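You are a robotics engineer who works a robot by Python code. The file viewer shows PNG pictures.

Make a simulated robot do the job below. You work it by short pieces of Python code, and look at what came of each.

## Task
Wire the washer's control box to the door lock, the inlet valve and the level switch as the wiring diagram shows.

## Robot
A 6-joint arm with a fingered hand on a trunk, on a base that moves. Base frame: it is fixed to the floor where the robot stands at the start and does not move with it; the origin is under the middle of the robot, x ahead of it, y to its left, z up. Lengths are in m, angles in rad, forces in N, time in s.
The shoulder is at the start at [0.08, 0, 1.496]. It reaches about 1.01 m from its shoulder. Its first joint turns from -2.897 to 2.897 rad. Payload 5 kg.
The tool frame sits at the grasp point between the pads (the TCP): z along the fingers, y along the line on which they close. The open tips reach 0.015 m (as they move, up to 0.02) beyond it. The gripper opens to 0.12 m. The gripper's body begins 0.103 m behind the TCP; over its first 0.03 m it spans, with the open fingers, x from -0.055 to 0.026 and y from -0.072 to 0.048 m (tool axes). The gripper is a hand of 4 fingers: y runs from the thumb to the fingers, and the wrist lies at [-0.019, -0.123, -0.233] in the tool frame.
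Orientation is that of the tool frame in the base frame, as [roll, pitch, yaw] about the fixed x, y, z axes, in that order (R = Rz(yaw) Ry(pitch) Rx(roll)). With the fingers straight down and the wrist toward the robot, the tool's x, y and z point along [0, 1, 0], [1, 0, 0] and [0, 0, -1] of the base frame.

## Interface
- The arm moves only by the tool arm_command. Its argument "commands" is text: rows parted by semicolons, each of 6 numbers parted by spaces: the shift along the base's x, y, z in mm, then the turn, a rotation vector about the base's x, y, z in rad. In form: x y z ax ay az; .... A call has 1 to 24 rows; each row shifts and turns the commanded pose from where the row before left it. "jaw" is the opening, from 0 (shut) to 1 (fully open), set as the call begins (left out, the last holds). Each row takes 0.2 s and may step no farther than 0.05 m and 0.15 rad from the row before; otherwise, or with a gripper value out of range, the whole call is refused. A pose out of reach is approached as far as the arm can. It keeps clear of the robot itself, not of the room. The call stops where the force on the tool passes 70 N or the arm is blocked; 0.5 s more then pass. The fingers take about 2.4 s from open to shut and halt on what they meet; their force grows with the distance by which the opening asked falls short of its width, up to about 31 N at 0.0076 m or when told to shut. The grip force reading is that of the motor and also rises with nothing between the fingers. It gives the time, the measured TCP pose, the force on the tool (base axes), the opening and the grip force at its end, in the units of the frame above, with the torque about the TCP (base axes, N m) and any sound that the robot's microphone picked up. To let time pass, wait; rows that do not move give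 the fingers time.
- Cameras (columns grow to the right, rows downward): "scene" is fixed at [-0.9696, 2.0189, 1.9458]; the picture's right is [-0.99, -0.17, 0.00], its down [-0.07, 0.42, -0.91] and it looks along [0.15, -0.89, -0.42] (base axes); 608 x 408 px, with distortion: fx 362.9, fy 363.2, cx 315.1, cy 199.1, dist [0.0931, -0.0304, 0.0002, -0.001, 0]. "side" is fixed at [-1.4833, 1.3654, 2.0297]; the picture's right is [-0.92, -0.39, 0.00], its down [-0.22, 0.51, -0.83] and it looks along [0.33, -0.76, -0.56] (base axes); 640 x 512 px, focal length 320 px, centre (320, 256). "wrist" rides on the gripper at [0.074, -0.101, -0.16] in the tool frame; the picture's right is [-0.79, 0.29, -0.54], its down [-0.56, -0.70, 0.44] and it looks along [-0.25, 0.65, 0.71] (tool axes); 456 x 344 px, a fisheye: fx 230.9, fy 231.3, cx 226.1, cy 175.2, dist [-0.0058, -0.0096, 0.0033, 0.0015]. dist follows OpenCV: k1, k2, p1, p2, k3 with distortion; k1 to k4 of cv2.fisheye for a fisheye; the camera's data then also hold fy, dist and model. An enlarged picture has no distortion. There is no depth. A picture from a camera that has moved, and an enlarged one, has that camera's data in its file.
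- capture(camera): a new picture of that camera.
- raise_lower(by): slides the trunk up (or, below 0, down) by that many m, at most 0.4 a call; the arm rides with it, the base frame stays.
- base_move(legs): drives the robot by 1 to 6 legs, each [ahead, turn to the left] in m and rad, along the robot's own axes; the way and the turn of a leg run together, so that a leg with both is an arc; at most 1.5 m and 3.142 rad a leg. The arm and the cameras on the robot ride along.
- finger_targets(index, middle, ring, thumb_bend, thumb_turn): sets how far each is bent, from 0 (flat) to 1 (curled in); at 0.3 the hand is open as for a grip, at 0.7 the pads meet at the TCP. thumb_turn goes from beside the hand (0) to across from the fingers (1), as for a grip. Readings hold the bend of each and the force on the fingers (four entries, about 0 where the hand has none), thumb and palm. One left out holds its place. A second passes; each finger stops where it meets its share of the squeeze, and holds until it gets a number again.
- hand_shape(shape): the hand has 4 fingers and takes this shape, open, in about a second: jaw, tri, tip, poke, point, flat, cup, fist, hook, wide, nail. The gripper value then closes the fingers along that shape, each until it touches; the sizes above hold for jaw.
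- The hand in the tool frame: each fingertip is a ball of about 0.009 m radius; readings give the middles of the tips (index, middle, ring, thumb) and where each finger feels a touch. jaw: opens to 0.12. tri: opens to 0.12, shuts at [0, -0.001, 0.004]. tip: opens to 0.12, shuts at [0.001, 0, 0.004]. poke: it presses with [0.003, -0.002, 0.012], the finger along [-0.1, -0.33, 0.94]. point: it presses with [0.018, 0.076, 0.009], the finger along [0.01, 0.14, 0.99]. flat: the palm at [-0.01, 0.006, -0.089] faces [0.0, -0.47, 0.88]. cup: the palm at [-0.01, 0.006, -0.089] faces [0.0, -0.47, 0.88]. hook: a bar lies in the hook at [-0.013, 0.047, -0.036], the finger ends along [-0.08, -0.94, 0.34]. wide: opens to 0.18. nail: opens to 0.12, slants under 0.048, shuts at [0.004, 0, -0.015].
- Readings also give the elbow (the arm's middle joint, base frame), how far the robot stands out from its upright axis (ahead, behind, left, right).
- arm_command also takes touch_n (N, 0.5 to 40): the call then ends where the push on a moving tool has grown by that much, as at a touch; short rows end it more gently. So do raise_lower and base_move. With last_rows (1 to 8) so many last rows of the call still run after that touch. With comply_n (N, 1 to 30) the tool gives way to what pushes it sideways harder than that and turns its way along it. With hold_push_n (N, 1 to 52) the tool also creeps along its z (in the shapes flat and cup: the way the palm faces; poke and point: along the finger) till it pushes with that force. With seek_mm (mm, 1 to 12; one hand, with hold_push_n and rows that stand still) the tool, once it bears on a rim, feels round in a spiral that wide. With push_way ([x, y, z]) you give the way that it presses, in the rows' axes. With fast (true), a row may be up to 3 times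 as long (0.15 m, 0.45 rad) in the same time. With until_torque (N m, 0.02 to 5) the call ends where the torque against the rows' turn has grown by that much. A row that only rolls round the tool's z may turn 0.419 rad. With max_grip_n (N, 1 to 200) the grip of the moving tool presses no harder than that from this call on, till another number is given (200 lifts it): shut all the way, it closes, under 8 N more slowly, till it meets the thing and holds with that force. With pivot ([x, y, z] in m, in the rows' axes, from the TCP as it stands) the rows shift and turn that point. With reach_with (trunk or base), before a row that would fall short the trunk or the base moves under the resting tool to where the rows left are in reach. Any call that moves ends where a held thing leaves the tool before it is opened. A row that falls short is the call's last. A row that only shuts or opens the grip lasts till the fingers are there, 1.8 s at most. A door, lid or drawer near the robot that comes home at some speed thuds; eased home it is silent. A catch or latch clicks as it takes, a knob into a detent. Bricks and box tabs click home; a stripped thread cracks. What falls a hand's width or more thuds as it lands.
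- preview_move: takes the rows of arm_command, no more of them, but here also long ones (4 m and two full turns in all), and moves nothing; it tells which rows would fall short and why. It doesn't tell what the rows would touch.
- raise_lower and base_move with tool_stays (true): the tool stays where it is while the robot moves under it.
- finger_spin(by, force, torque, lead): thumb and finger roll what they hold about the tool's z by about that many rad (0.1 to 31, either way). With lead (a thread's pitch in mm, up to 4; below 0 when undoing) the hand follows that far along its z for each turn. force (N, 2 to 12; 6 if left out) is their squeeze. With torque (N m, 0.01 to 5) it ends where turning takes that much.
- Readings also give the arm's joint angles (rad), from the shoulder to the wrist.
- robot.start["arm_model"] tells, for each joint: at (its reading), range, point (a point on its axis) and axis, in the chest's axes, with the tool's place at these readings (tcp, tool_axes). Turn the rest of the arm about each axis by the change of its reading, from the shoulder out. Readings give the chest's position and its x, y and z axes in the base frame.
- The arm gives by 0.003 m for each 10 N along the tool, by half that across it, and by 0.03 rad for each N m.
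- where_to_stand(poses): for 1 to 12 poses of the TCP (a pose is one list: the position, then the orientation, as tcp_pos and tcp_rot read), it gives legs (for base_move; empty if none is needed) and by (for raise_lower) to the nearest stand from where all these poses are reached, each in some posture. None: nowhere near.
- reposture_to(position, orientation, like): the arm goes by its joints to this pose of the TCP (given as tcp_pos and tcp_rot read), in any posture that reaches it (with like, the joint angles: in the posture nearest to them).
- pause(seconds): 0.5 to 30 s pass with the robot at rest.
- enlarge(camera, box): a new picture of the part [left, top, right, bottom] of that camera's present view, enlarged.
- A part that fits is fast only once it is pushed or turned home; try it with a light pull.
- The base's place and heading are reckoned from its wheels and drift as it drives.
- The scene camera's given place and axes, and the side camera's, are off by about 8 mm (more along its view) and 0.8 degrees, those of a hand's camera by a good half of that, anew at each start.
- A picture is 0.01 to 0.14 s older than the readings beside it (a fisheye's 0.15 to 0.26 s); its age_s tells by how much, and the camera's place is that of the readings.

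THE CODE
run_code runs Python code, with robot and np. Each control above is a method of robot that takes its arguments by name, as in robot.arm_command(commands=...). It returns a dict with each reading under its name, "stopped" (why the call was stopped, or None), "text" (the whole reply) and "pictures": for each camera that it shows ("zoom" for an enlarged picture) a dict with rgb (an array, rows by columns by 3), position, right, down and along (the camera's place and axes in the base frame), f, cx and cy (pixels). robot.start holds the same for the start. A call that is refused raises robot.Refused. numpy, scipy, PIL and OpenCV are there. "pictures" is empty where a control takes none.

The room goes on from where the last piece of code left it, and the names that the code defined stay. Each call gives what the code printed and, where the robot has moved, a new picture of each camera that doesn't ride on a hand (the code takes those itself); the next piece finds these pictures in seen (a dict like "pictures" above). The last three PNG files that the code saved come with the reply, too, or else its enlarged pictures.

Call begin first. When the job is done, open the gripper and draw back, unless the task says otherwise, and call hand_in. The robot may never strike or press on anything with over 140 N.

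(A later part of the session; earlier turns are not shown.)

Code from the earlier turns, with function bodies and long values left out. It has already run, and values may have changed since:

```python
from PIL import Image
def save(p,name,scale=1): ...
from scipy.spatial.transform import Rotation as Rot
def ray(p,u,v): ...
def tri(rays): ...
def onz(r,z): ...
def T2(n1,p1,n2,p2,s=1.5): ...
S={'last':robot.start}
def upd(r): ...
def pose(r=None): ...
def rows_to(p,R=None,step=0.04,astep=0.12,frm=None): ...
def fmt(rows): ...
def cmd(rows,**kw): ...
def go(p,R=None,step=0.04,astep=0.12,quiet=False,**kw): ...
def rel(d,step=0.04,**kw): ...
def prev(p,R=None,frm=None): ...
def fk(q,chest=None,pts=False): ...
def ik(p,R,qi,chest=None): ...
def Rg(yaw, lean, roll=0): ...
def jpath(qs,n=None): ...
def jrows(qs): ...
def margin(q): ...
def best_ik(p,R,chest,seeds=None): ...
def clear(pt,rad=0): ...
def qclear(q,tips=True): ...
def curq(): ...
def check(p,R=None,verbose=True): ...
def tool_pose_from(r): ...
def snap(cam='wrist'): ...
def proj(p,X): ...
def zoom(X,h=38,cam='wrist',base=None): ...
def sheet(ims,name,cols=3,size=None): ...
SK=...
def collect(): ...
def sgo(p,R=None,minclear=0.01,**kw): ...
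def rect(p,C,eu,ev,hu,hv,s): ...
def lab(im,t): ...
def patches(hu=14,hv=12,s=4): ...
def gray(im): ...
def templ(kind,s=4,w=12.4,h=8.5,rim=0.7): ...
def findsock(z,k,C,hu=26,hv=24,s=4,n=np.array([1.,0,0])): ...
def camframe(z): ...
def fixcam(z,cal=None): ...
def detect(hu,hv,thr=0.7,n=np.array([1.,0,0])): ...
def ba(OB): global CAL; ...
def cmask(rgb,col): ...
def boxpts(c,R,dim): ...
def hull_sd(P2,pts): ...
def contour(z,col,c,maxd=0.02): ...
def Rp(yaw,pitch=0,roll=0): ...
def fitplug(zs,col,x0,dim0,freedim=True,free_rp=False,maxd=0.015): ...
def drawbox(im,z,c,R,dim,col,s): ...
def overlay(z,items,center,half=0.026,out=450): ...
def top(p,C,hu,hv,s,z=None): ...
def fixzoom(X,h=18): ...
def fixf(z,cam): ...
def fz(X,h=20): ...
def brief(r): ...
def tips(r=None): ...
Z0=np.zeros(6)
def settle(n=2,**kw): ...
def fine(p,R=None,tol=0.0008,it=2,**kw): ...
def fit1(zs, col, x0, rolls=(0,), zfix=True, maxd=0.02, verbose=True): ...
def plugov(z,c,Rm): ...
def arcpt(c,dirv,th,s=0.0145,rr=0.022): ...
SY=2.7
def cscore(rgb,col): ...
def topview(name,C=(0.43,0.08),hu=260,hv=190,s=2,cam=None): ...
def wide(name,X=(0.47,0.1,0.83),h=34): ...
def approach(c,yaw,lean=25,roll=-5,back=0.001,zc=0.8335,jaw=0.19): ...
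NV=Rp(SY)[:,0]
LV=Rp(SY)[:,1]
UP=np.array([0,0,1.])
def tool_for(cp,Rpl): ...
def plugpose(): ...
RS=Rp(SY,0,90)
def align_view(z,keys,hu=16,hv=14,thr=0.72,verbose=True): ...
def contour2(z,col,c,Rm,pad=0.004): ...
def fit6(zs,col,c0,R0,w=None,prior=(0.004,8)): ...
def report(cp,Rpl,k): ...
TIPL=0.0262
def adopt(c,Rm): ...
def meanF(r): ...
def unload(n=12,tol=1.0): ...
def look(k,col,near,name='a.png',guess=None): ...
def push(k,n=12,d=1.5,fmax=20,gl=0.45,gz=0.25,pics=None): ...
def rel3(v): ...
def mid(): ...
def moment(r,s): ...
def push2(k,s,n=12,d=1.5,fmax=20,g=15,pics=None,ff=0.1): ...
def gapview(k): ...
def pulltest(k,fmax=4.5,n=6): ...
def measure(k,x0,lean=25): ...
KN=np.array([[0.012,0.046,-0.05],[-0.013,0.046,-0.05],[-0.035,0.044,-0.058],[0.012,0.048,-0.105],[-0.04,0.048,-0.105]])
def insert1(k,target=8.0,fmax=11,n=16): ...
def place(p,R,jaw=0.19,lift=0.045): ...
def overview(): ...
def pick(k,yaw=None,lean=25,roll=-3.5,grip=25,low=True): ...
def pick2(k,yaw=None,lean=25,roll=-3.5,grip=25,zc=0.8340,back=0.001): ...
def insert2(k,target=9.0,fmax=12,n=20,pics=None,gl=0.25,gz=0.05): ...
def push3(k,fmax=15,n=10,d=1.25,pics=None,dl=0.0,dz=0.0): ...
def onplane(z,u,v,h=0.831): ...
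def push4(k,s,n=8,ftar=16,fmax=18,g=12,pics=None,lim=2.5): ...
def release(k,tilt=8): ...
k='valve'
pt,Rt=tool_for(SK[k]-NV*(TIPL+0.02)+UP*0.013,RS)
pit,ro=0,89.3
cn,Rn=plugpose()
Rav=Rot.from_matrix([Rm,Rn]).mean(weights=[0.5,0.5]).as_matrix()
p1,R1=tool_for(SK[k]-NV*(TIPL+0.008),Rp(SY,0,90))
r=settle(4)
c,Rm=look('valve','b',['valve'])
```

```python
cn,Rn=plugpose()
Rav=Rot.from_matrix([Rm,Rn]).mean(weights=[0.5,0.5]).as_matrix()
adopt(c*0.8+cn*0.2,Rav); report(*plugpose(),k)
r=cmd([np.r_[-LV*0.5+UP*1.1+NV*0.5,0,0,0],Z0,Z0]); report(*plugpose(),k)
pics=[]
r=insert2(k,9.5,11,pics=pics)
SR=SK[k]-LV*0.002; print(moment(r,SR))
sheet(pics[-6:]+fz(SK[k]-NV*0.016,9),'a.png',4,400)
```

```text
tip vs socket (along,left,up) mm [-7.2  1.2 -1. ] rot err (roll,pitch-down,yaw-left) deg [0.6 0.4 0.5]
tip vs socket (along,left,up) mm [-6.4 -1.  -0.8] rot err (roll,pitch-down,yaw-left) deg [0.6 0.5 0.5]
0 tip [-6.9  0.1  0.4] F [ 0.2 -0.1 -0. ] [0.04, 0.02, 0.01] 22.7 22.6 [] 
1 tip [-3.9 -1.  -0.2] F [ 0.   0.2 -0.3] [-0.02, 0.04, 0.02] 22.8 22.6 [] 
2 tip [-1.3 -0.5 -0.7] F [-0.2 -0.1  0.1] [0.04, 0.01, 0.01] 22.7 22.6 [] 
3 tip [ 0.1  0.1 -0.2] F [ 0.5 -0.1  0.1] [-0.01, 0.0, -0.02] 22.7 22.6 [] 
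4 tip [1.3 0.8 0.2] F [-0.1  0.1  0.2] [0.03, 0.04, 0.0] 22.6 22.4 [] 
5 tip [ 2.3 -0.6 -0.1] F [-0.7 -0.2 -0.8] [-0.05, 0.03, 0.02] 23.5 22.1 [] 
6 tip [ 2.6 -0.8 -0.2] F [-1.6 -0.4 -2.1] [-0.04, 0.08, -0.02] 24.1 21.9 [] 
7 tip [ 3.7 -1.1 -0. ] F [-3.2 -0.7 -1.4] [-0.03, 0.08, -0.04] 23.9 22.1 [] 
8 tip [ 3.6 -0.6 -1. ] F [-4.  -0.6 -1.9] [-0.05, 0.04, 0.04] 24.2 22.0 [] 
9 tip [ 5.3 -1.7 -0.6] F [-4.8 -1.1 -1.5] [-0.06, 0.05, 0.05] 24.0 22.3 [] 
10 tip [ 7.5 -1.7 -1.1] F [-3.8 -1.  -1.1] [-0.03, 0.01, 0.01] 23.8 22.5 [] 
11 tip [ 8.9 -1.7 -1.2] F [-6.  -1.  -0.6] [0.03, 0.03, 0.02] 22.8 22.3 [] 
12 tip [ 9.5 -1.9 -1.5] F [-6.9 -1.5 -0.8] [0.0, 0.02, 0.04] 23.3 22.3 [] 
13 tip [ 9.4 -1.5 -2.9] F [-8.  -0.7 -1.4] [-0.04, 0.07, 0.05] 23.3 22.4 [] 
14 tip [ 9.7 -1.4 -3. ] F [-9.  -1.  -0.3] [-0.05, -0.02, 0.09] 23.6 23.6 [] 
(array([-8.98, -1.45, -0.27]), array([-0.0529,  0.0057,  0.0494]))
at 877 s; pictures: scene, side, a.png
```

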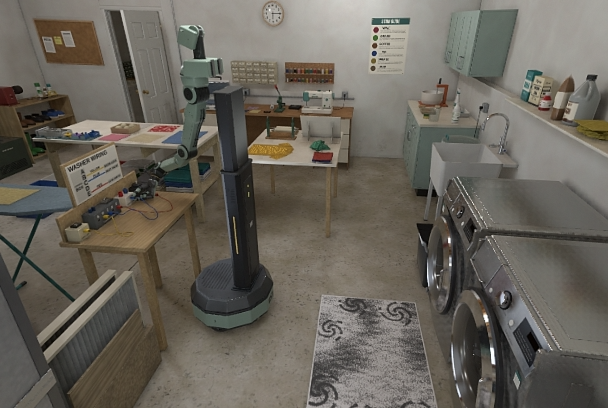

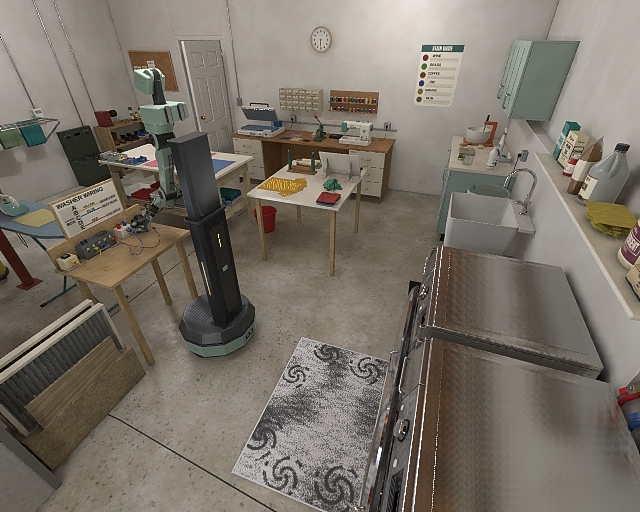

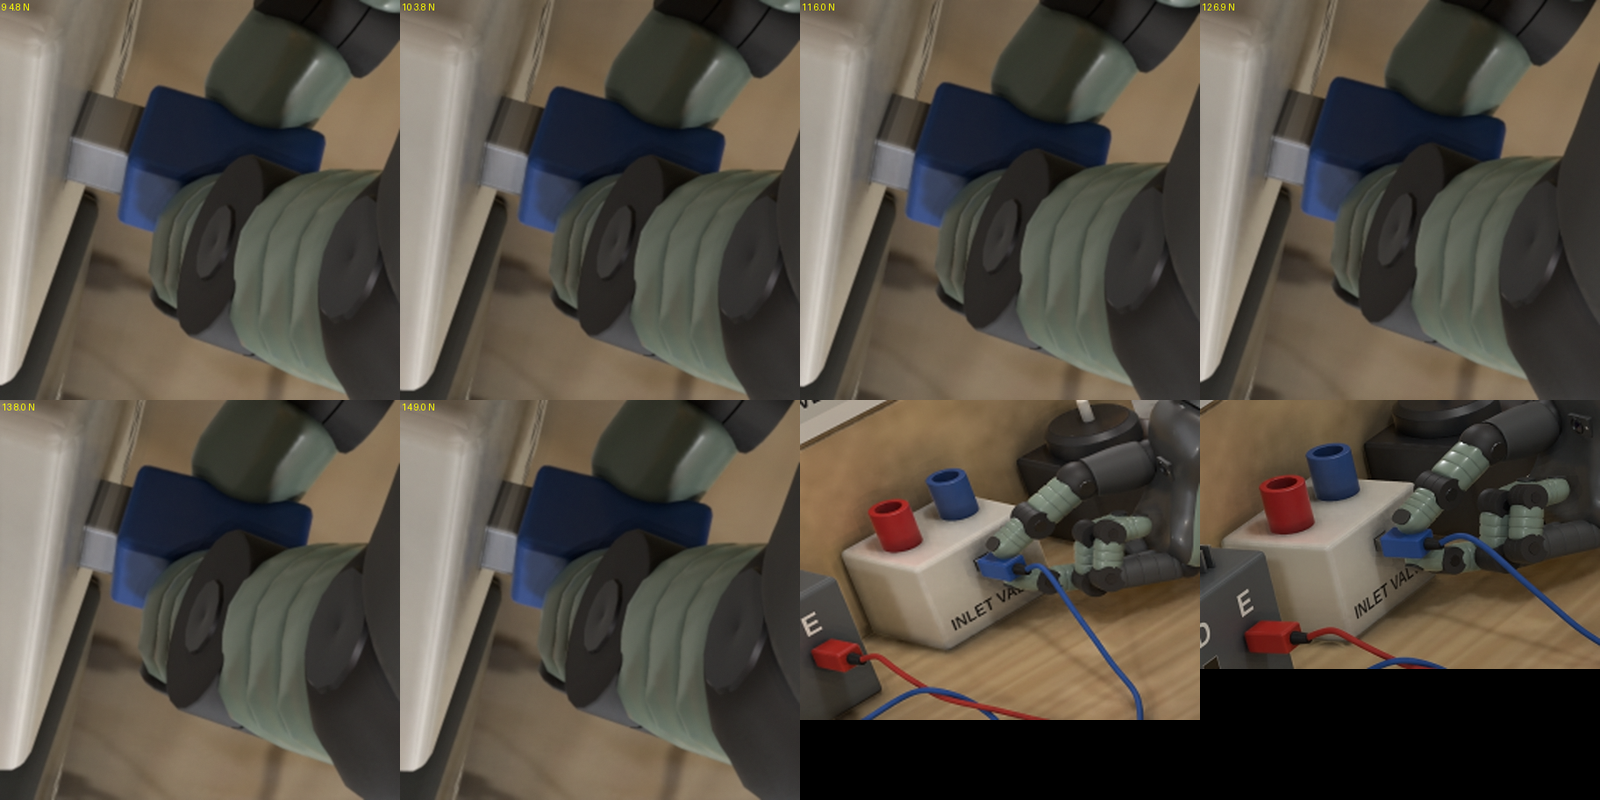

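```python
pics=[]
SR=SK[k]-LV*0.0012
r=push4(k,SR,12,ftar=16.5,pics=pics,g=8)
sheet(pics[-6:]+fz(SK[k]-NV*0.016,9),'a.png',4,400)
```

```text
0 step 1.2 -0.3 0.1 tip [10.7 -3.1 -1.2] F [-11.   -1.7  -0.9] M [-0.01  0.03 -0.01] dx 1.8 [] 
1 step 1.2 0.1 0.2 tip [11.  -3.1 -1.2] F [-11.3  -2.2  -0.5] M [-0.03  0.04 -0.  ] dx 1.8 [] 
2 step 1.2 0.0 0.3 tip [12.5 -2.4 -1.6] F [-11.2  -1.5  -0.6] M [-0.03  0.06 -0.01] dx 3.8 [] 
3 step 1.2 0.1 0.5 tip [13.8 -2.4 -0.5] F [-9.9 -1.1 -2.4] M [ 0.01  0.   -0.01] dx 2.1 ['heard: snap']
at 880 s; pictures: scene, side, a.png
```

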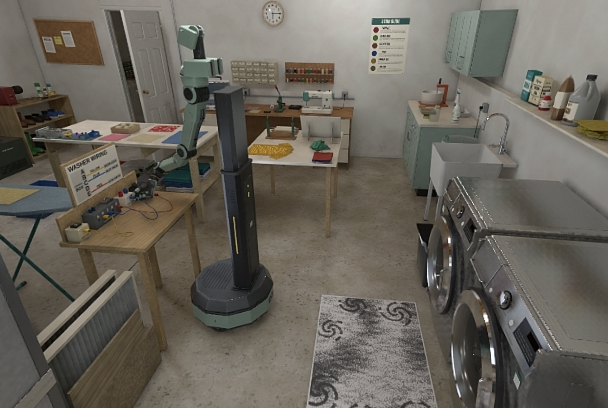

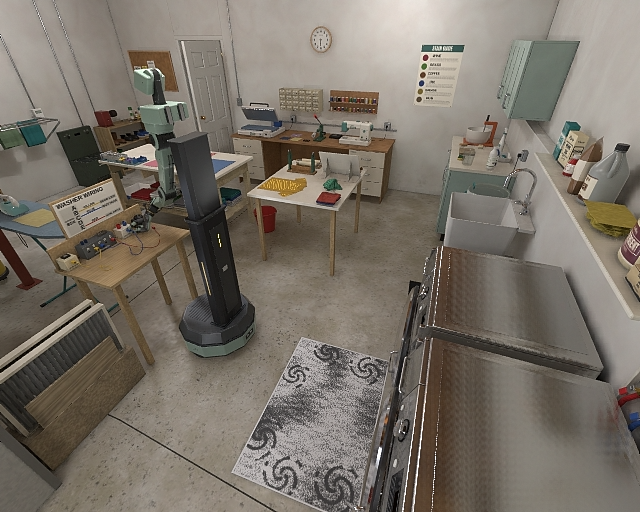

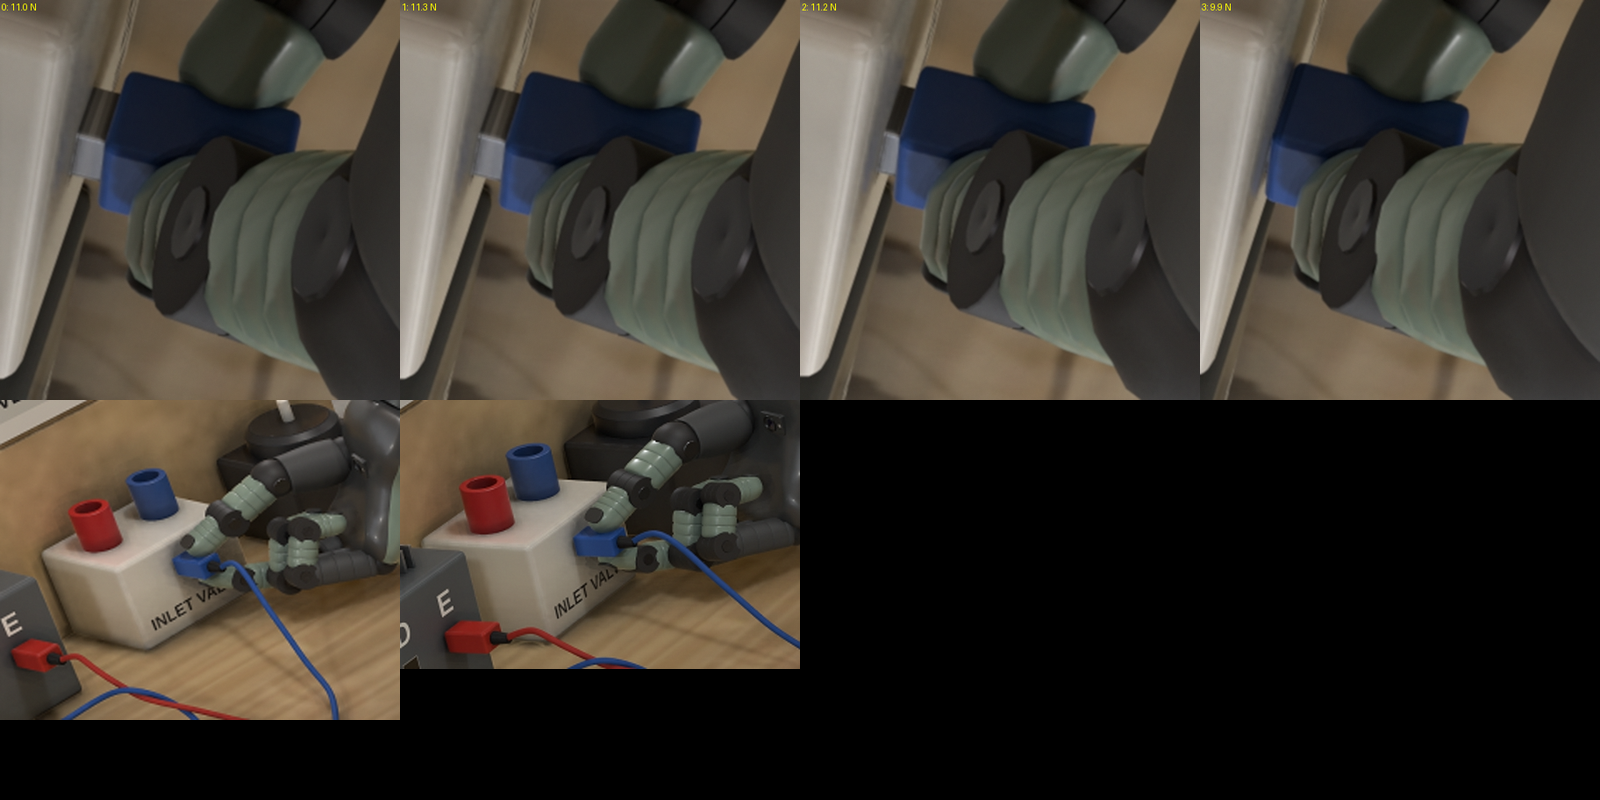

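```python
release('valve')
wide('c.png',(0.5,0.02,0.84),34)
```

```text
unload [-6.8 -0.2 -0.9] [-0.02, 0.0, 0.05] [0.5964 0.0459 0.8718]
 unload [-0.9  0.9 -0.1] [-0.03, 0.0, 0.07] [0.5939 0.0461 0.8714]
 pull [-0.4  0.2  0. ] [ 1.6  1.1 -0.3] []
 pull [ 0.7  1.  -0.7] [4.3 1.5 0.6] []
 pull [ 0.5  1.1 -0.4] [6.3 2.3 0.2] []
 unload [2.1 0.6 0.2] [-0.01, 0.0, -0.01] [0.5948 0.0474 0.8709]
 unload [0.8 0.4 0.8] [0.05, -0.03, 0.01] [0.595  0.0475 0.8708]
t 887.8 pos [0.5949 0.0475 0.8707] rot [-1.62   0.057 -0.368] F [0.0, -0.1, 0.0] T [0.02, 0.0, 0.0] gap 0.0222 gf 0.0 ff [0.0, 0.0, 0.0, 0.1, 0.0, 0.0] stop None
   >> mean force: [0.2, 0.1, -0.15]
t 889.1 pos [0.5957 0.0459 0.8706] rot [-1.754 -0.002 -0.374] F [-0.4, 0.5, 0.5] T [-0.01, -0.02, 0.01] gap 0.0222 gf 0.0 ff [0.0, 0.0, 0.0, 0.0, 0.1, 0.1] stop None
t 890.6 pos [0.5964 0.0231 0.874 ] rot [-1.751 -0.002 -0.376] F [0.0, 0.7, 0.1] T [-0.01, 0.03, 0.0] gap 0.0222 gf 0.0 ff [0.0, 0.0, 0.0, 0.1, 0.1, 0.0] stop None
t 891.9 pos [0.5857 0.015  0.8947] rot [-1.752  0.    -0.375] F [-0.5, -0.3, -0.5] T [-0.03, -0.02, -0.02] gap 0.0222 gf 0.0 ff [0.0, 0.0, 0.1, 0.1, 0.1, 0.0] stop None
t 893.3 pos [0.5702 0.0145 0.945 ] rot [-1.752  0.    -0.375] F [-0.2, -0.9, -0.7] T [-0.01, 0.03, 0.02] gap 0.0222 gf 0.0 ff [0.0, 0.0, 0.0, 0.0, 0.0, 0.0] stop None
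at 893 s; pictures: scene, side, a.png, c.png
```

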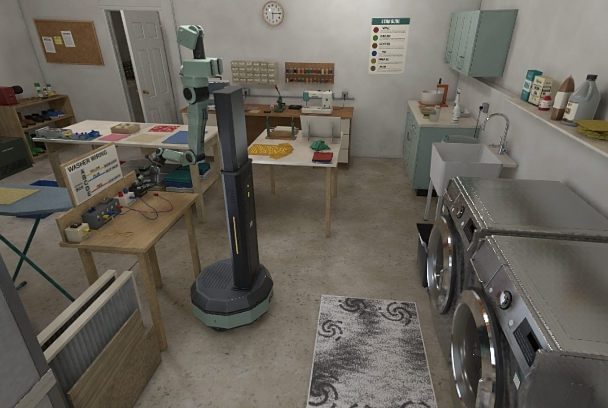

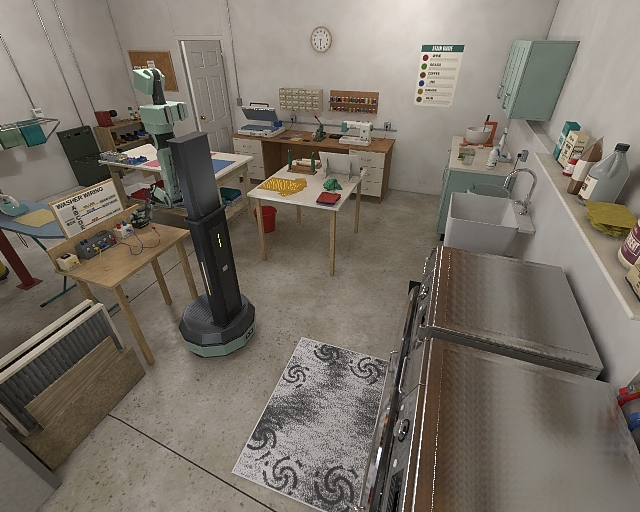

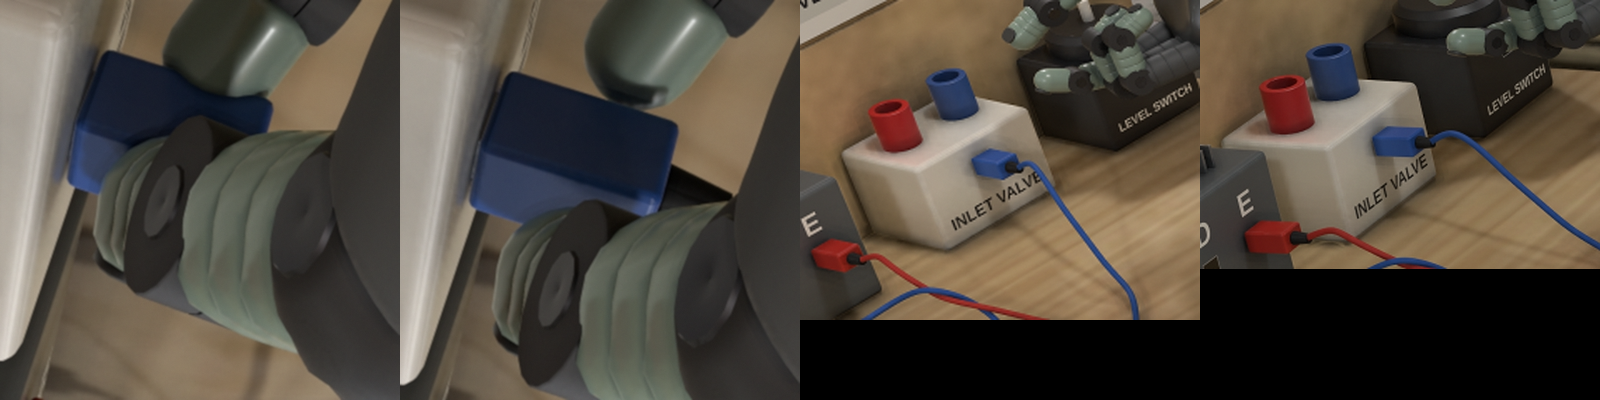

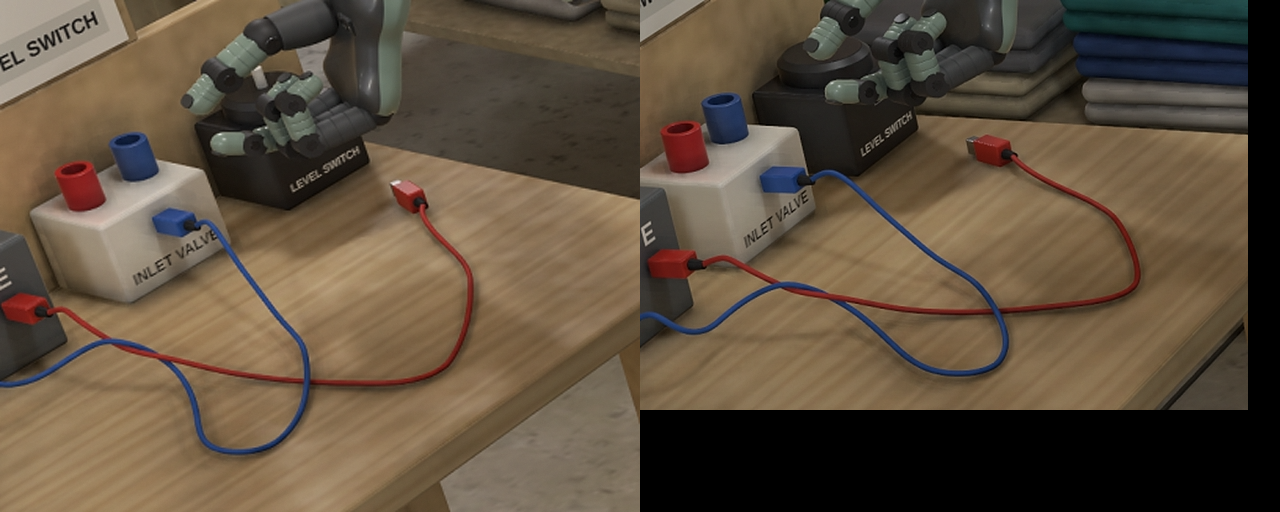

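```python
k='level'
for dep in [TIPL+0.02,0.012,0.002]:
    pp,RR=tool_for(SK[k]-NV*dep,RS); check(pp,RR)
    print(robot.preview_move(commands=fmt(rows_to(pp,RR,0.06,0.2)))['text'][:300])
sgo([0.52,-0.03,0.96],quiet=True,minclear=-0.03)
sgo([0.51,-0.07,0.95],Rg(-8,25,-3.5),quiet=True)
o=measure('r2',[0.533,-0.0955,0.8312,-8])
```

```text
check err 0.0000 margin 0.45 clear -0.041 elbow x 0.18 [ 0.66  0.51  0.    0.5   0.82 -1.43  1.01]
every row is in reach
fingertips at the last pose, as now bent (base frame): [[0.574, -0.099, 0.852], [0.54, -0.149, 0.879], [0.517, -0.151, 0.885], [0.574, -0.098, 0.892]]
check err 0.0075 margin 0.17 clear -0.036 elbow x 0.18 [ 0.61  0.67  0.    0.21  0.86 -1.3   0.93]
would fall short: row 3 (row 3: the arm is stretched; short by 0.011 m and 0.017 rad; the last pose is in reach with the trunk moved by -0.1 m; with reach_with the robot looks for a place from which the rows are in reach)
fingertips at the last pose, as now bent (base frame): [[0.608, -0.097, 0.852]
check err 0.0117 margin 0.17 clear -0.033 elbow x 0.19 [ 0.6   0.67  0.    0.21  0.87 -1.28  0.95]
would fall short: row 3 (row 3: the arm is stretched; short by 0.016 m and 0.017 rad; the last pose is in reach with the trunk moved by -0.15 m; with reach_with the robot looks for a place from which the rows are in reach)
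fingertips at the last pose, as now bent (base frame): [[0.618, -0.096, 0.852
 roll 0 cost 5.6 [  0.5321  -0.0954   0.8312 -17.0953] med 0.31 1
 roll 0 cost 4.2 [  0.5332  -0.0951   0.8312 -16.4726] med 0.25 1
 roll 0 cost 15.4 [  0.5329  -0.0953   0.8312 -16.8203] med 0.47 2
 roll 90 cost 27.1 [  0.5332  -0.0959   0.8296 -12.4982] med 0.83 2
at 901 s; pictures: scene, side, m.png
```

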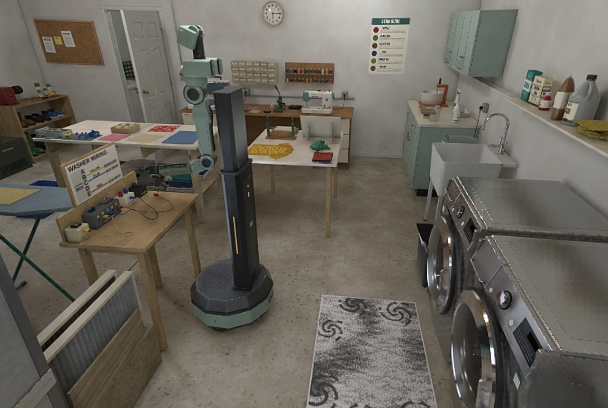

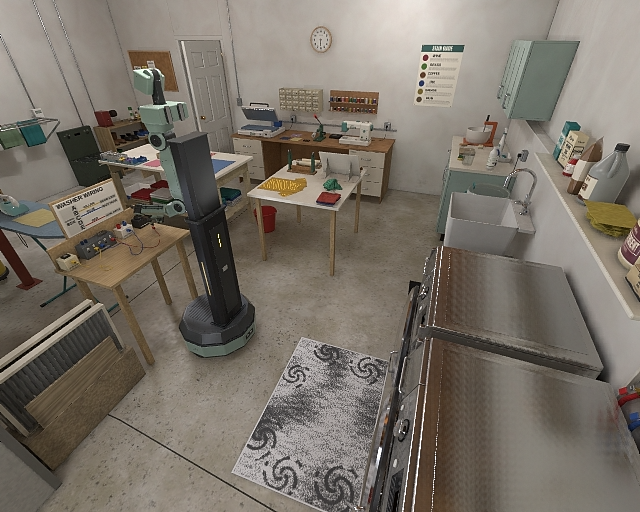

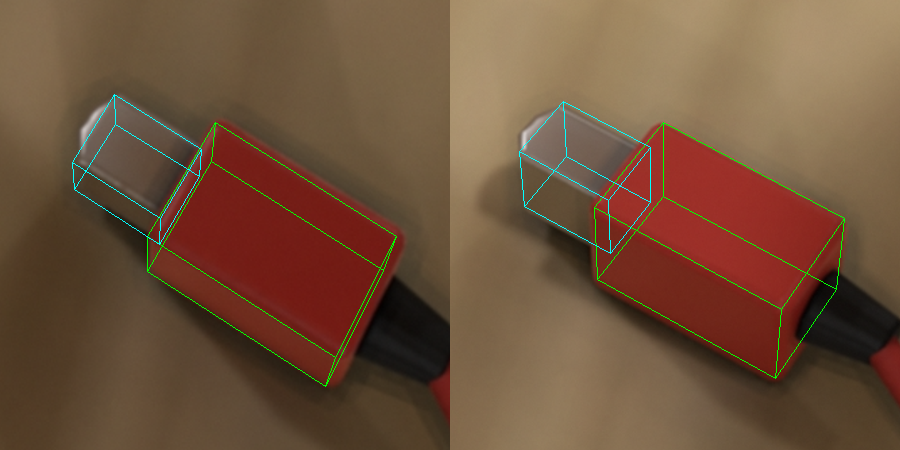

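```python
ch=np.array(S['last']['chest position']); print(ch)
pp,RR=tool_for(SK[k]-NV*0.002,RS)
ps,Rs=tool_for(SK[k]-NV*0.07+UP*0.03,RS)
for dz in [0,-0.03,-0.05,-0.07,-0.09]:
    c2=ch+[0,0,dz]; out=[]
    for (a,b,qi) in [(pp,RR,[0.6,0.4,0,0.7,0.86,-1.3,1.0]),(ps,Rs,[0.6,0.2,0,1.1,0.86,-1.3,1.0]),(np.array([0.53,-0.095,0.885]),Rg(-15,25,10),curq()),(np.array([0.53,-0.095,0.84]),Rg(-21,25,-3.5),curq())]:
        q,e=ik(a,b,qi,c2); js=fk(q,c2,True)[2]; out.append('e%.3f q4 %.2f elb %s'%(e,q[3],js[3].round(2)))
    print(dz,' | '.join(out))
```

```text
[-0.0004 -0.0016  1.5593]
0 e0.012 q4 0.21 elb [ 0.31 -0.16  1.27] | e0.000 q4 0.89 elb [ 0.21 -0.11  1.19] | e0.000 q4 1.59 elb [ 0.1  -0.    1.15] | e0.000 q4 1.22 elb [0.16 0.01 1.16]
-0.03 e0.000 q4 0.46 elb [ 0.29 -0.15  1.21] | e0.000 q4 1.04 elb [ 0.2  -0.1   1.15] | e0.000 q4 1.69 elb [ 0.1  -0.    1.12] | e0.000 q4 1.34 elb [0.15 0.01 1.13]
-0.05 e0.000 q4 0.67 elb [ 0.27 -0.13  1.17] | e0.000 q4 1.13 elb [ 0.2  -0.1   1.13] | e0.000 q4 1.75 elb [ 0.1 -0.   1.1] | e0.000 q4 1.42 elb [0.14 0.01 1.11]
-0.07 e0.000 q4 0.81 elb [ 0.26 -0.13  1.14] | e0.000 q4 1.21 elb [ 0.19 -0.09  1.11] | e0.000 q4 1.80 elb [ 0.1  -0.    1.08] | e0.000 q4 1.49 elb [0.14 0.01 1.08]
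-0.09 e0.000 q4 0.92 elb [ 0.25 -0.12  1.12] | e0.000 q4 1.29 elb [ 0.19 -0.09  1.09] | e0.000 q4 1.86 elb [ 0.1  -0.    1.06] | e0.000 q4 1.55 elb [0.14 0.01 1.06]
at 901 s; pictures: none, as the robot has not moved
```

```python
sgo([0.51,-0.08,0.99],Rg(-17,25,-3.5),quiet=True,minclear=-0.01)
r=upd(robot.raise_lower(by=-0.08)); brief(r); print(r['chest position'])
o=measure('r2',[0.533,-0.0953,0.8312,-17])
pick2('r2',zc=0.8342,grip=25,back=0.002,lift=0.02)
r=settle(5); brief(r); print(r['fingertips'],r['chest position'])
```

```text
t 903.3 pos [ 0.5084 -0.0814  0.9077] rot [ 3.075 -0.44  -0.258] F [-0.3, 0.3, -0.4] T [0.0, 0.04, -0.04] gap 0.0237 gf 0.0 ff [0.0, 0.1, 0.0, 0.1, 0.1, 0.1] stop None
[0.0002, 0.0003, 1.4784]
 roll 0 cost 4.8 [  0.5326  -0.095    0.8312 -16.7733] med 0.24 1
 roll 0 cost 3.1 [  0.5334  -0.096    0.8312 -16.3784] med 0.23 1
 roll 0 cost 13.2 [  0.533   -0.0954   0.8312 -16.9559] med 0.42 2
 roll 90 cost 22.9 [  0.5329  -0.0966   0.8296 -16.2018] med 0.6 2
t 909.0 pos [ 0.5292 -0.0945  0.8556] rot [ 3.082 -0.435 -0.341] F [0.1, 0.3, -1.1] T [0.0, 0.01, 0.01] gap 0.0237 gf 0.1 ff [0.0, 0.1, 0.0, 0.0, 0.0, 0.0] stop None
   >> mean force: [-0.01, 0.21, -0.41]
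t 911.2 pos [ 0.5301 -0.0935  0.8399] rot [ 3.08  -0.437 -0.341] F [0.2, 0.1, -0.2] T [-0.01, 0.01, 0.0] gap 0.0237 gf 0.0 ff [0.1, 0.0, 0.0, 0.0, 0.0, 0.1] stop None
   >> mean force: [-0.21, -0.3, -0.07]
tips [ 0.5264 -0.1133  0.8373  0.5389 -0.0743  0.8352] want [ 0.5312 -0.0947  0.8342]
t 914.1 pos [ 0.5301 -0.0935  0.8399] rot [ 3.08  -0.436 -0.341] F [-0.7, 0.8, -0.5] T [0.0, -0.03, 0.02] gap 0.0099 gf 25.1 ff [22.9, 0.0, 0.0, 0.0, 23.0, 0.0] stop None
   >> mean force: [-0.18, 0.11, 0.27] | touch: [[0.0027, 0.007, 0.0041], -, -, [0.001, -0.0073, 0.0028]]
[[0.0042, 0.0123, 0.0036], [-0.0114, -0.0019, -0.0686], [-0.0335, -0.0052, -0.0783], [0.0001, -0.0136, 0.0036]] [ 0.5306 -0.107   0.8391  0.5364 -0.0816  0.8359]
pinch yaw -12.8 plug yaw -16.955899035922133 offset [ 0.2 -0.1  6.3]
t 915.3 pos [ 0.5256 -0.0922  0.859 ] rot [ 3.08  -0.436 -0.341] F [-0.5, 0.3, 0.4] T [0.01, -0.01, 0.01] gap 0.0101 gf 25.2 ff [23.8, 0.0, 0.0, 0.1, 23.8, 0.0] stop None
   >> touch: [[0.004, 0.0078, 0.0037], -, -, [0.0028, -0.0068, 0.0033]]
t 915.8 pos [ 0.5257 -0.0922  0.8588] rot [ 3.08  -0.436 -0.341] F [-0.5, 0.1, -0.1] T [0.0, -0.01, -0.02] gap 0.0101 gf 24.9 ff [23.8, 0.0, 0.1, 0.1, 23.8, 0.0] stop None
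   >> mean force: [0.19, -0.25, 0.38] | touch: [[0.0042, 0.0079, 0.0039], -, -, [0.0027, -0.0068, 0.003]]
t 916.9 pos [ 0.5258 -0.0921  0.8588] rot [ 3.08  -0.436 -0.341] F [-0.1, 0.2, 0.1] T [0.0, -0.04, 0.01] gap 0.0101 gf 25.2 ff [23.9, 0.0, 0.0, 0.0, 23.8, 0.0] stop None
   >> mean force: [-0.05, -0.23, 0.04] | touch: [[0.004, 0.0068, 0.004], -, -, [0.003, -0.0067, 0.0031]]
[[0.0042, 0.0123, 0.0036], [-0.0114, -0.0019, -0.0686], [-0.0335, -0.0052, -0.0783], [0.0032, -0.0143, 0.0023]] [0.0004, 0.0003, 1.4784]
at 917 s; pictures: scene, side, m.png, a.png
```

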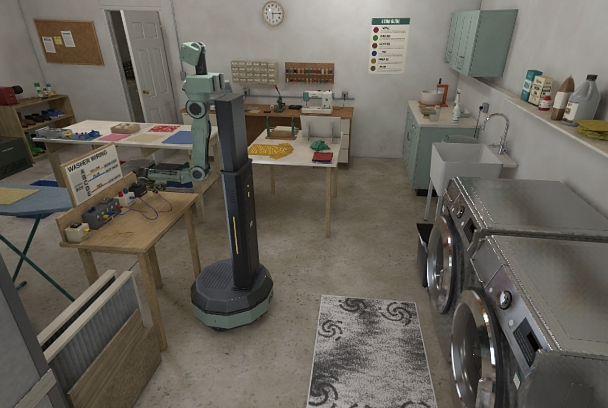

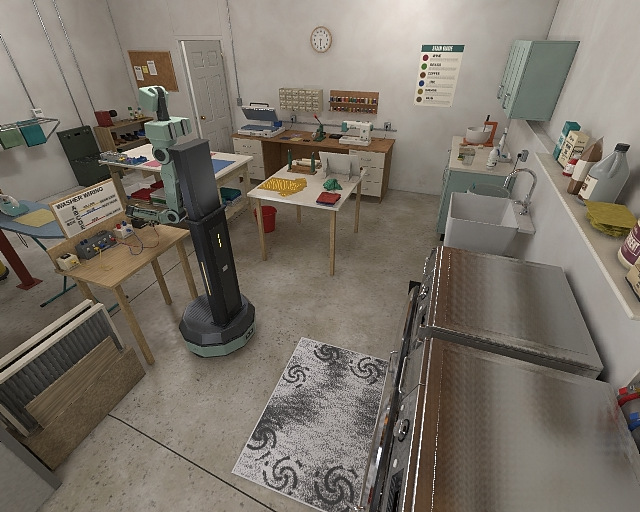

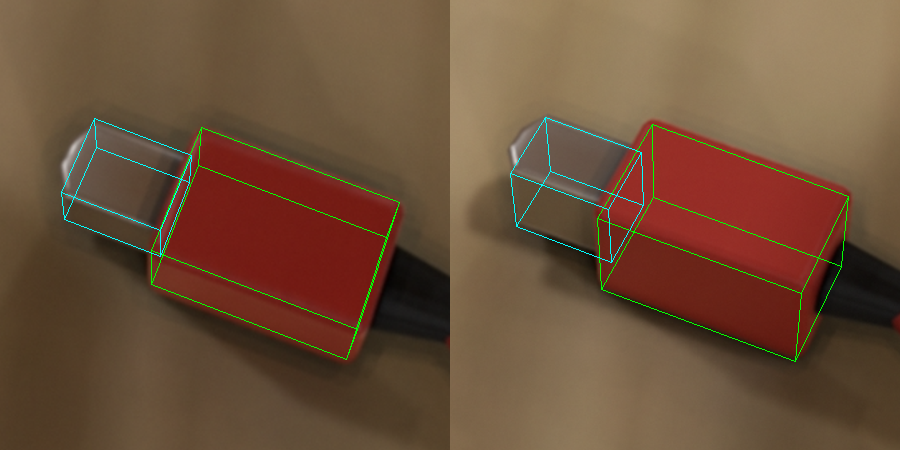

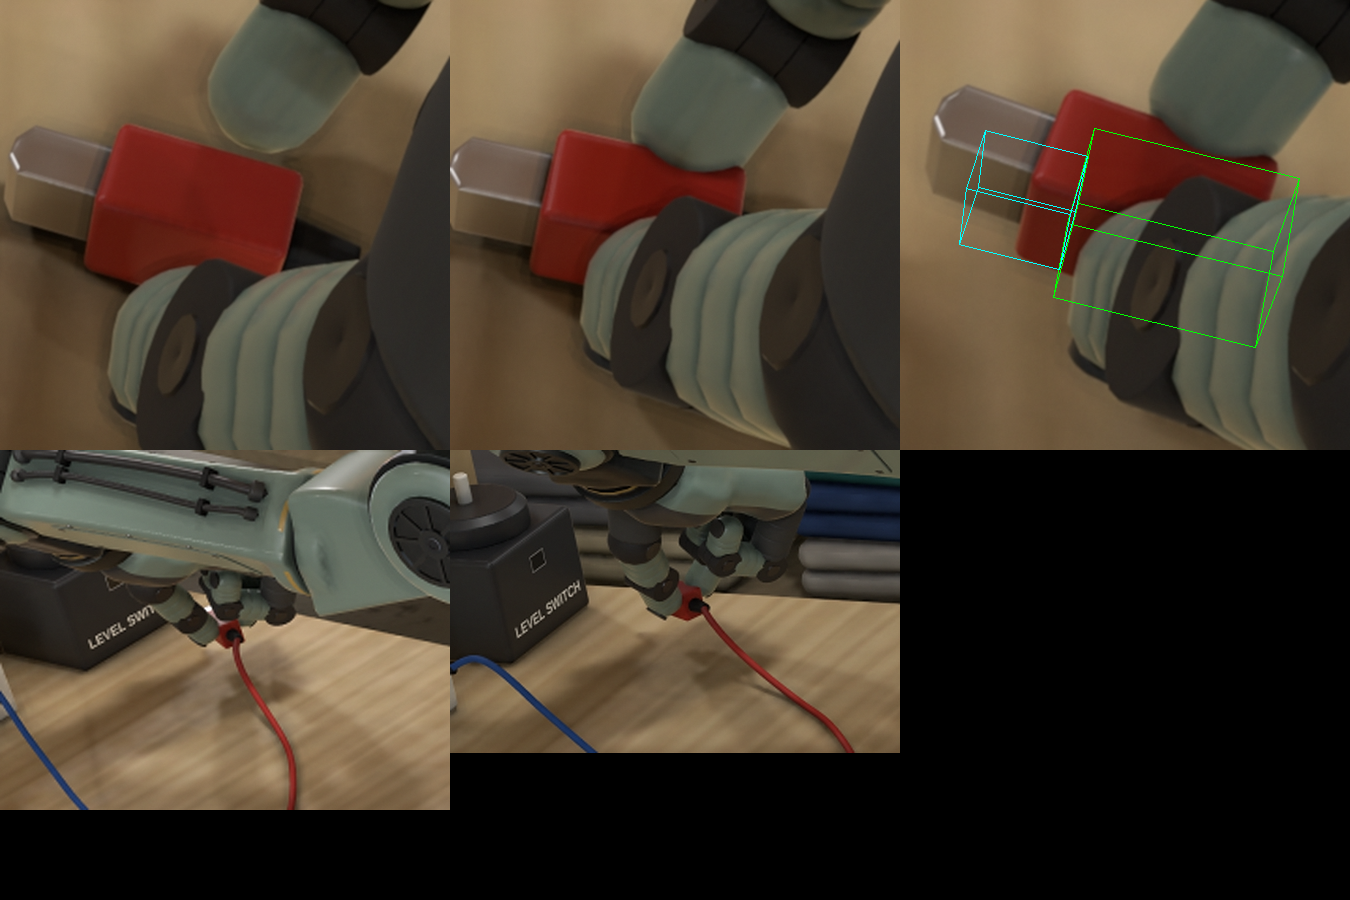

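```python
cp,Rpl=plugpose()
zw=fixcam(zoom(cp+NV*0.008,36)); zs=[zw]+fz(cp,12)
c0=cp+Rpl[:,0]*0.003-Rpl[:,1]*0.002
c,Rm,x,med=fit6(zs,'r',c0,Rpl,[1,0.5,0.5]); print(x.round(1),med)
sheet([plugov(z,c,Rm) for z in zs],'b.png',3,400)
adopt(c,Rot.from_matrix([Rm,Rpl]).mean().as_matrix())
pt,Rt=tool_for(SK[k]-NV*(TIPL+0.022)+UP*0.013,RS)
print(pt,'knuckles',(KN@Rt.T+pt).round(3).tolist())
sgo([0.53,-0.095,0.885],Rg(-8,25,10),step=0.008,astep=0.08,quiet=True,minclear=-0.02)
sgo([0.54,-0.10,0.905],Rt,step=0.008,astep=0.08,minclear=-0.03)
check(pt,Rt)
r=go(pt+UP*0.008,Rt,step=0.006,touch_n=3,quiet=True)
r=go(pt,Rt,step=0.003,touch_n=3,quiet=True); r=settle(3); brief(r)
c,Rm=look('level','r',['level'])
wide('c.png',(0.52,-0.02,0.84),34)
```

```text
[ 1.3  0.2  1.7  1.6  0.6 -9.6 -0. ] 0.23503413370697426
[ 0.5634 -0.1015  0.8866] knuckles [[0.554, -0.155, 0.844], [0.531, -0.146, 0.845], [0.507, -0.144, 0.847], [0.532, -0.206, 0.847], [0.484, -0.186, 0.847]]
t 922.4 pos [ 0.5415 -0.101   0.9047] rot [-1.65   0.001 -0.396] F [0.1, 0.0, -0.2] T [-0.01, 0.01, -0.02] gap 0.01 gf 25.0 ff [23.7, 0.0, 0.0, 0.0, 23.5, 0.0] stop None
   >> touch: [[0.0024, 0.0063, 0.0037], -, -, [0.003, -0.0072, 0.0035]]
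check err 0.0000 margin 0.26 clear -0.024 elbow x 0.19 [ 0.67  0.28  0.    1.2   0.82 -1.71  1.32]
t 925.4 pos [ 0.5641 -0.1021  0.8875] rot [-1.655  0.009 -0.391] F [0.0, -0.3, -0.6] T [0.0, 0.02, 0.04] gap 0.01 gf 24.9 ff [23.6, 0.1, 0.0, 0.1, 23.6, 0.1] stop None
   >> mean force: [0.02, 0.25, 0.05] | touch: [[0.0029, 0.007, 0.0039], -, -, [0.0038, -0.0076, 0.0035]]
  view []
  view [('level', 0.76, [0.3, 1.2, -1.1])]
  view [('level', 0.75, [0.3, 0.7, -0.9])]
fit delta [-1.   3.2  1.8  8.1 -0.2 -2.4  0.7] med 0.22
nominal: tip vs socket (along,left,up) mm [-21.4  -0.4  13.6] rot err (roll,pitch-down,yaw-left) deg [-0.3  0.5  0.4]
seen:    tip vs socket (along,left,up) mm [-22.3   1.7  15.6] rot err (roll,pitch-down,yaw-left) deg [ 7.8 -0.1 -2. ]
at 925 s; pictures: scene, side, b.png, a.png, c.png
```

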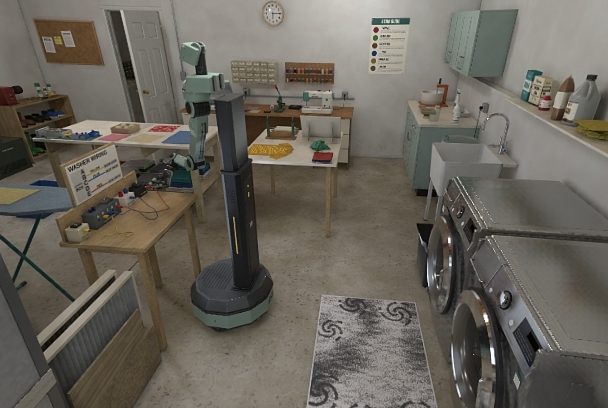

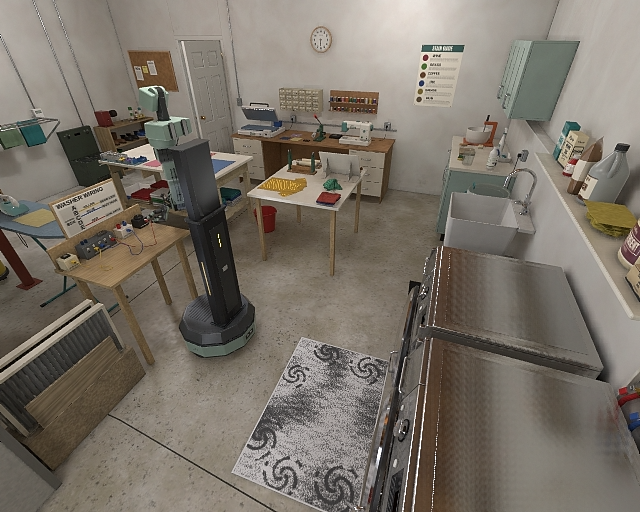

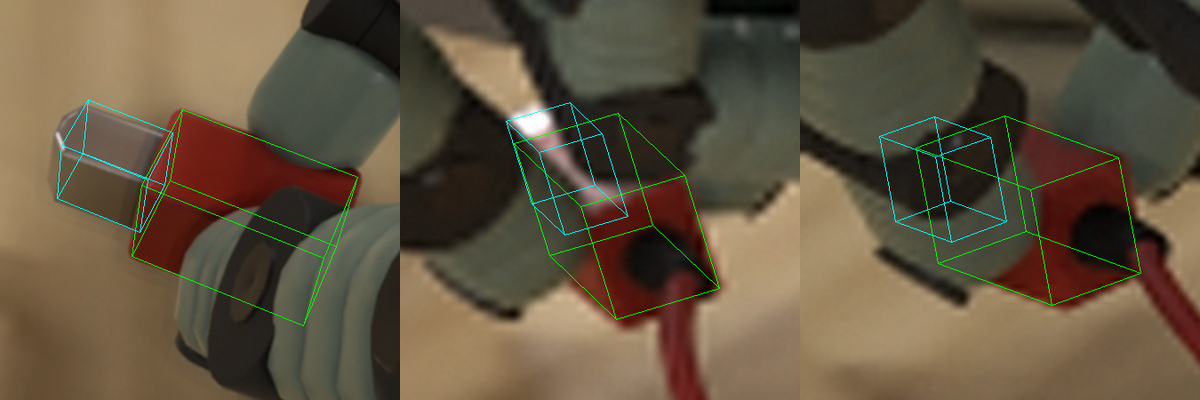

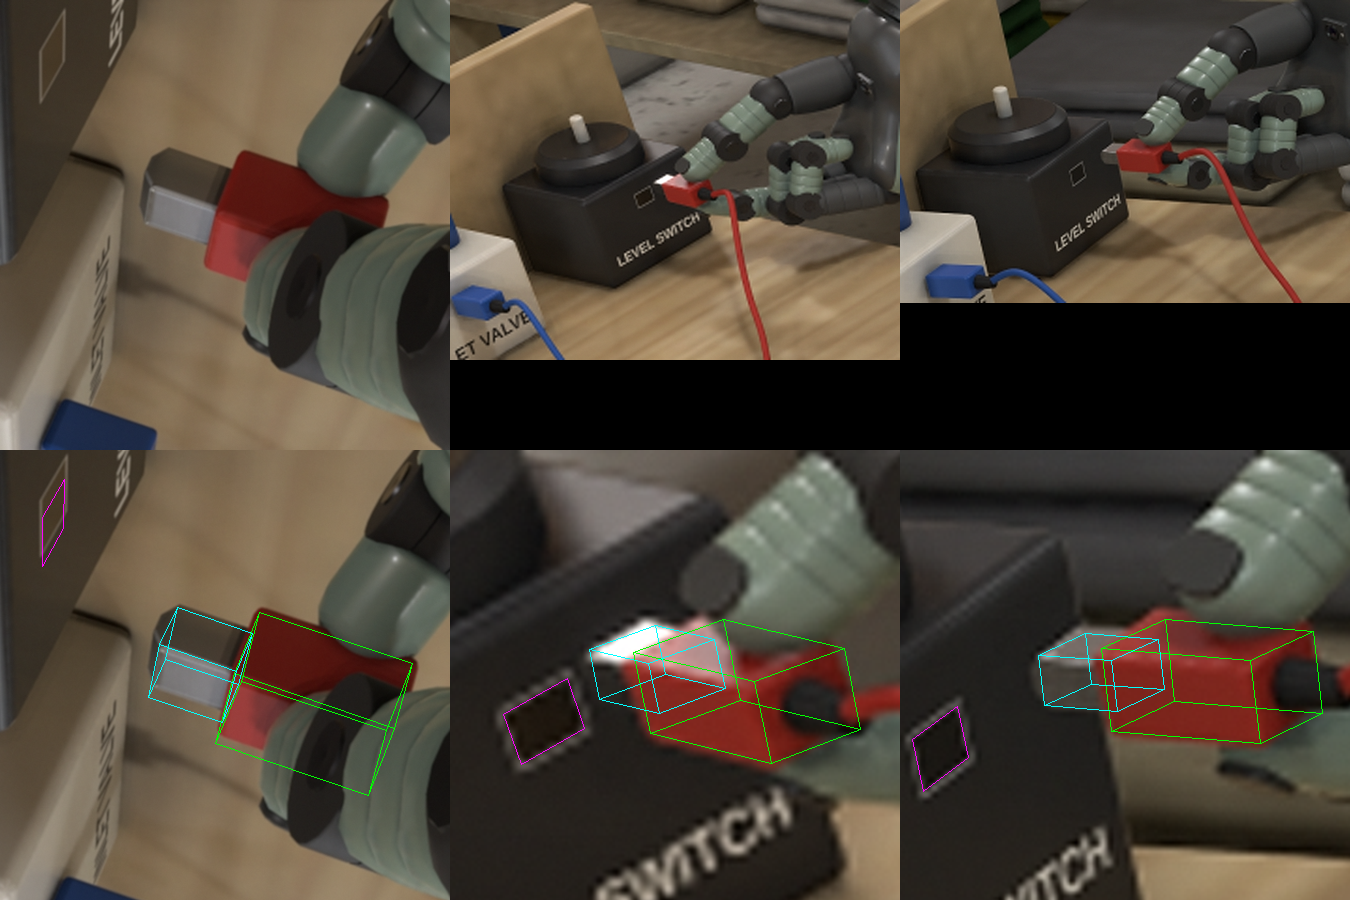

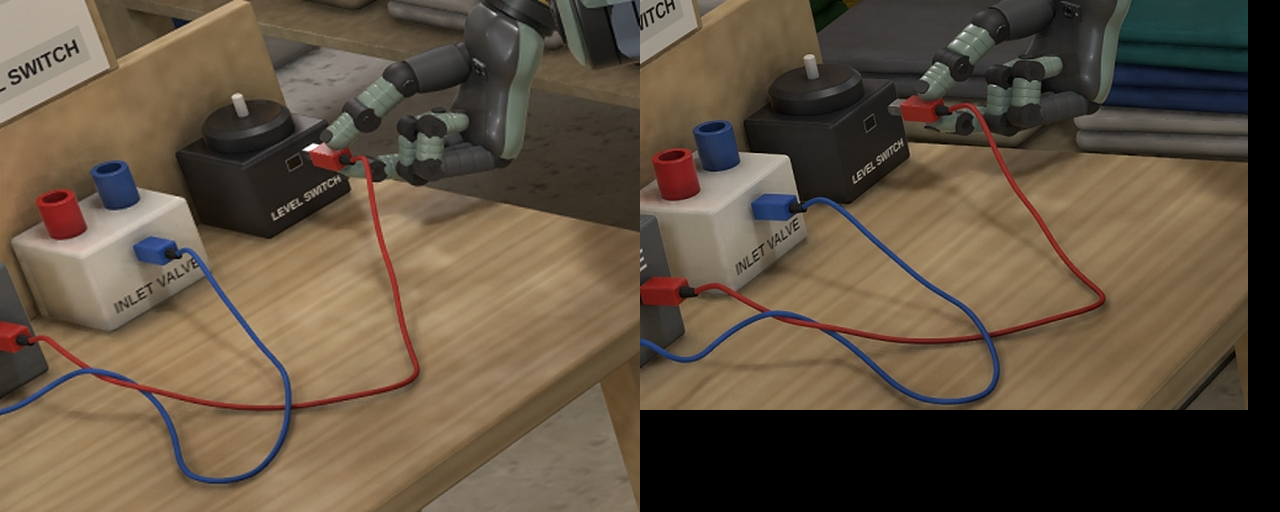

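```python
from PIL import ImageDraw
def grid(z,scale=2,step=50):
    im=Image.fromarray(z['rgb']); g=np.array(im).astype(float); g=255*(g/255)**0.65
    im=Image.fromarray(g.astype(np.uint8)).resize((im.width*scale,im.height*scale),Image.LANCZOS); d=ImageDraw.Draw(im)
    for x in range(0,z['rgb'].shape[1],step): d.line([(x*scale,0),(x*scale,8)],fill=(255,255,0)); d.text((x*scale+2,8),str(x),fill=(255,255,0))
    for y in range(0,z['rgb'].shape[0],step): d.line([(0,y*scale),(8,y*scale)],fill=(255,255,0)); d.text((10,y*scale),str(y),fill=(255,255,0))
    return im
cp,Rpl=plugpose()
ZW=fixcam(zoom(cp+NV*0.016-UP*0.004,40)); ZF=fz(cp+NV*0.016-UP*0.004,7)
print([z['rgb'].shape for z in [ZW]+ZF])
grid(ZW,3).save('a.png'); grid(ZF[0],2).save('b.png'); grid(ZF[1],2).save('c.png')
```

```text
[(456, 456, 3), (512, 640, 3), (410, 608, 3)]
at 925 s; pictures: a.png, b.png, c.png
```

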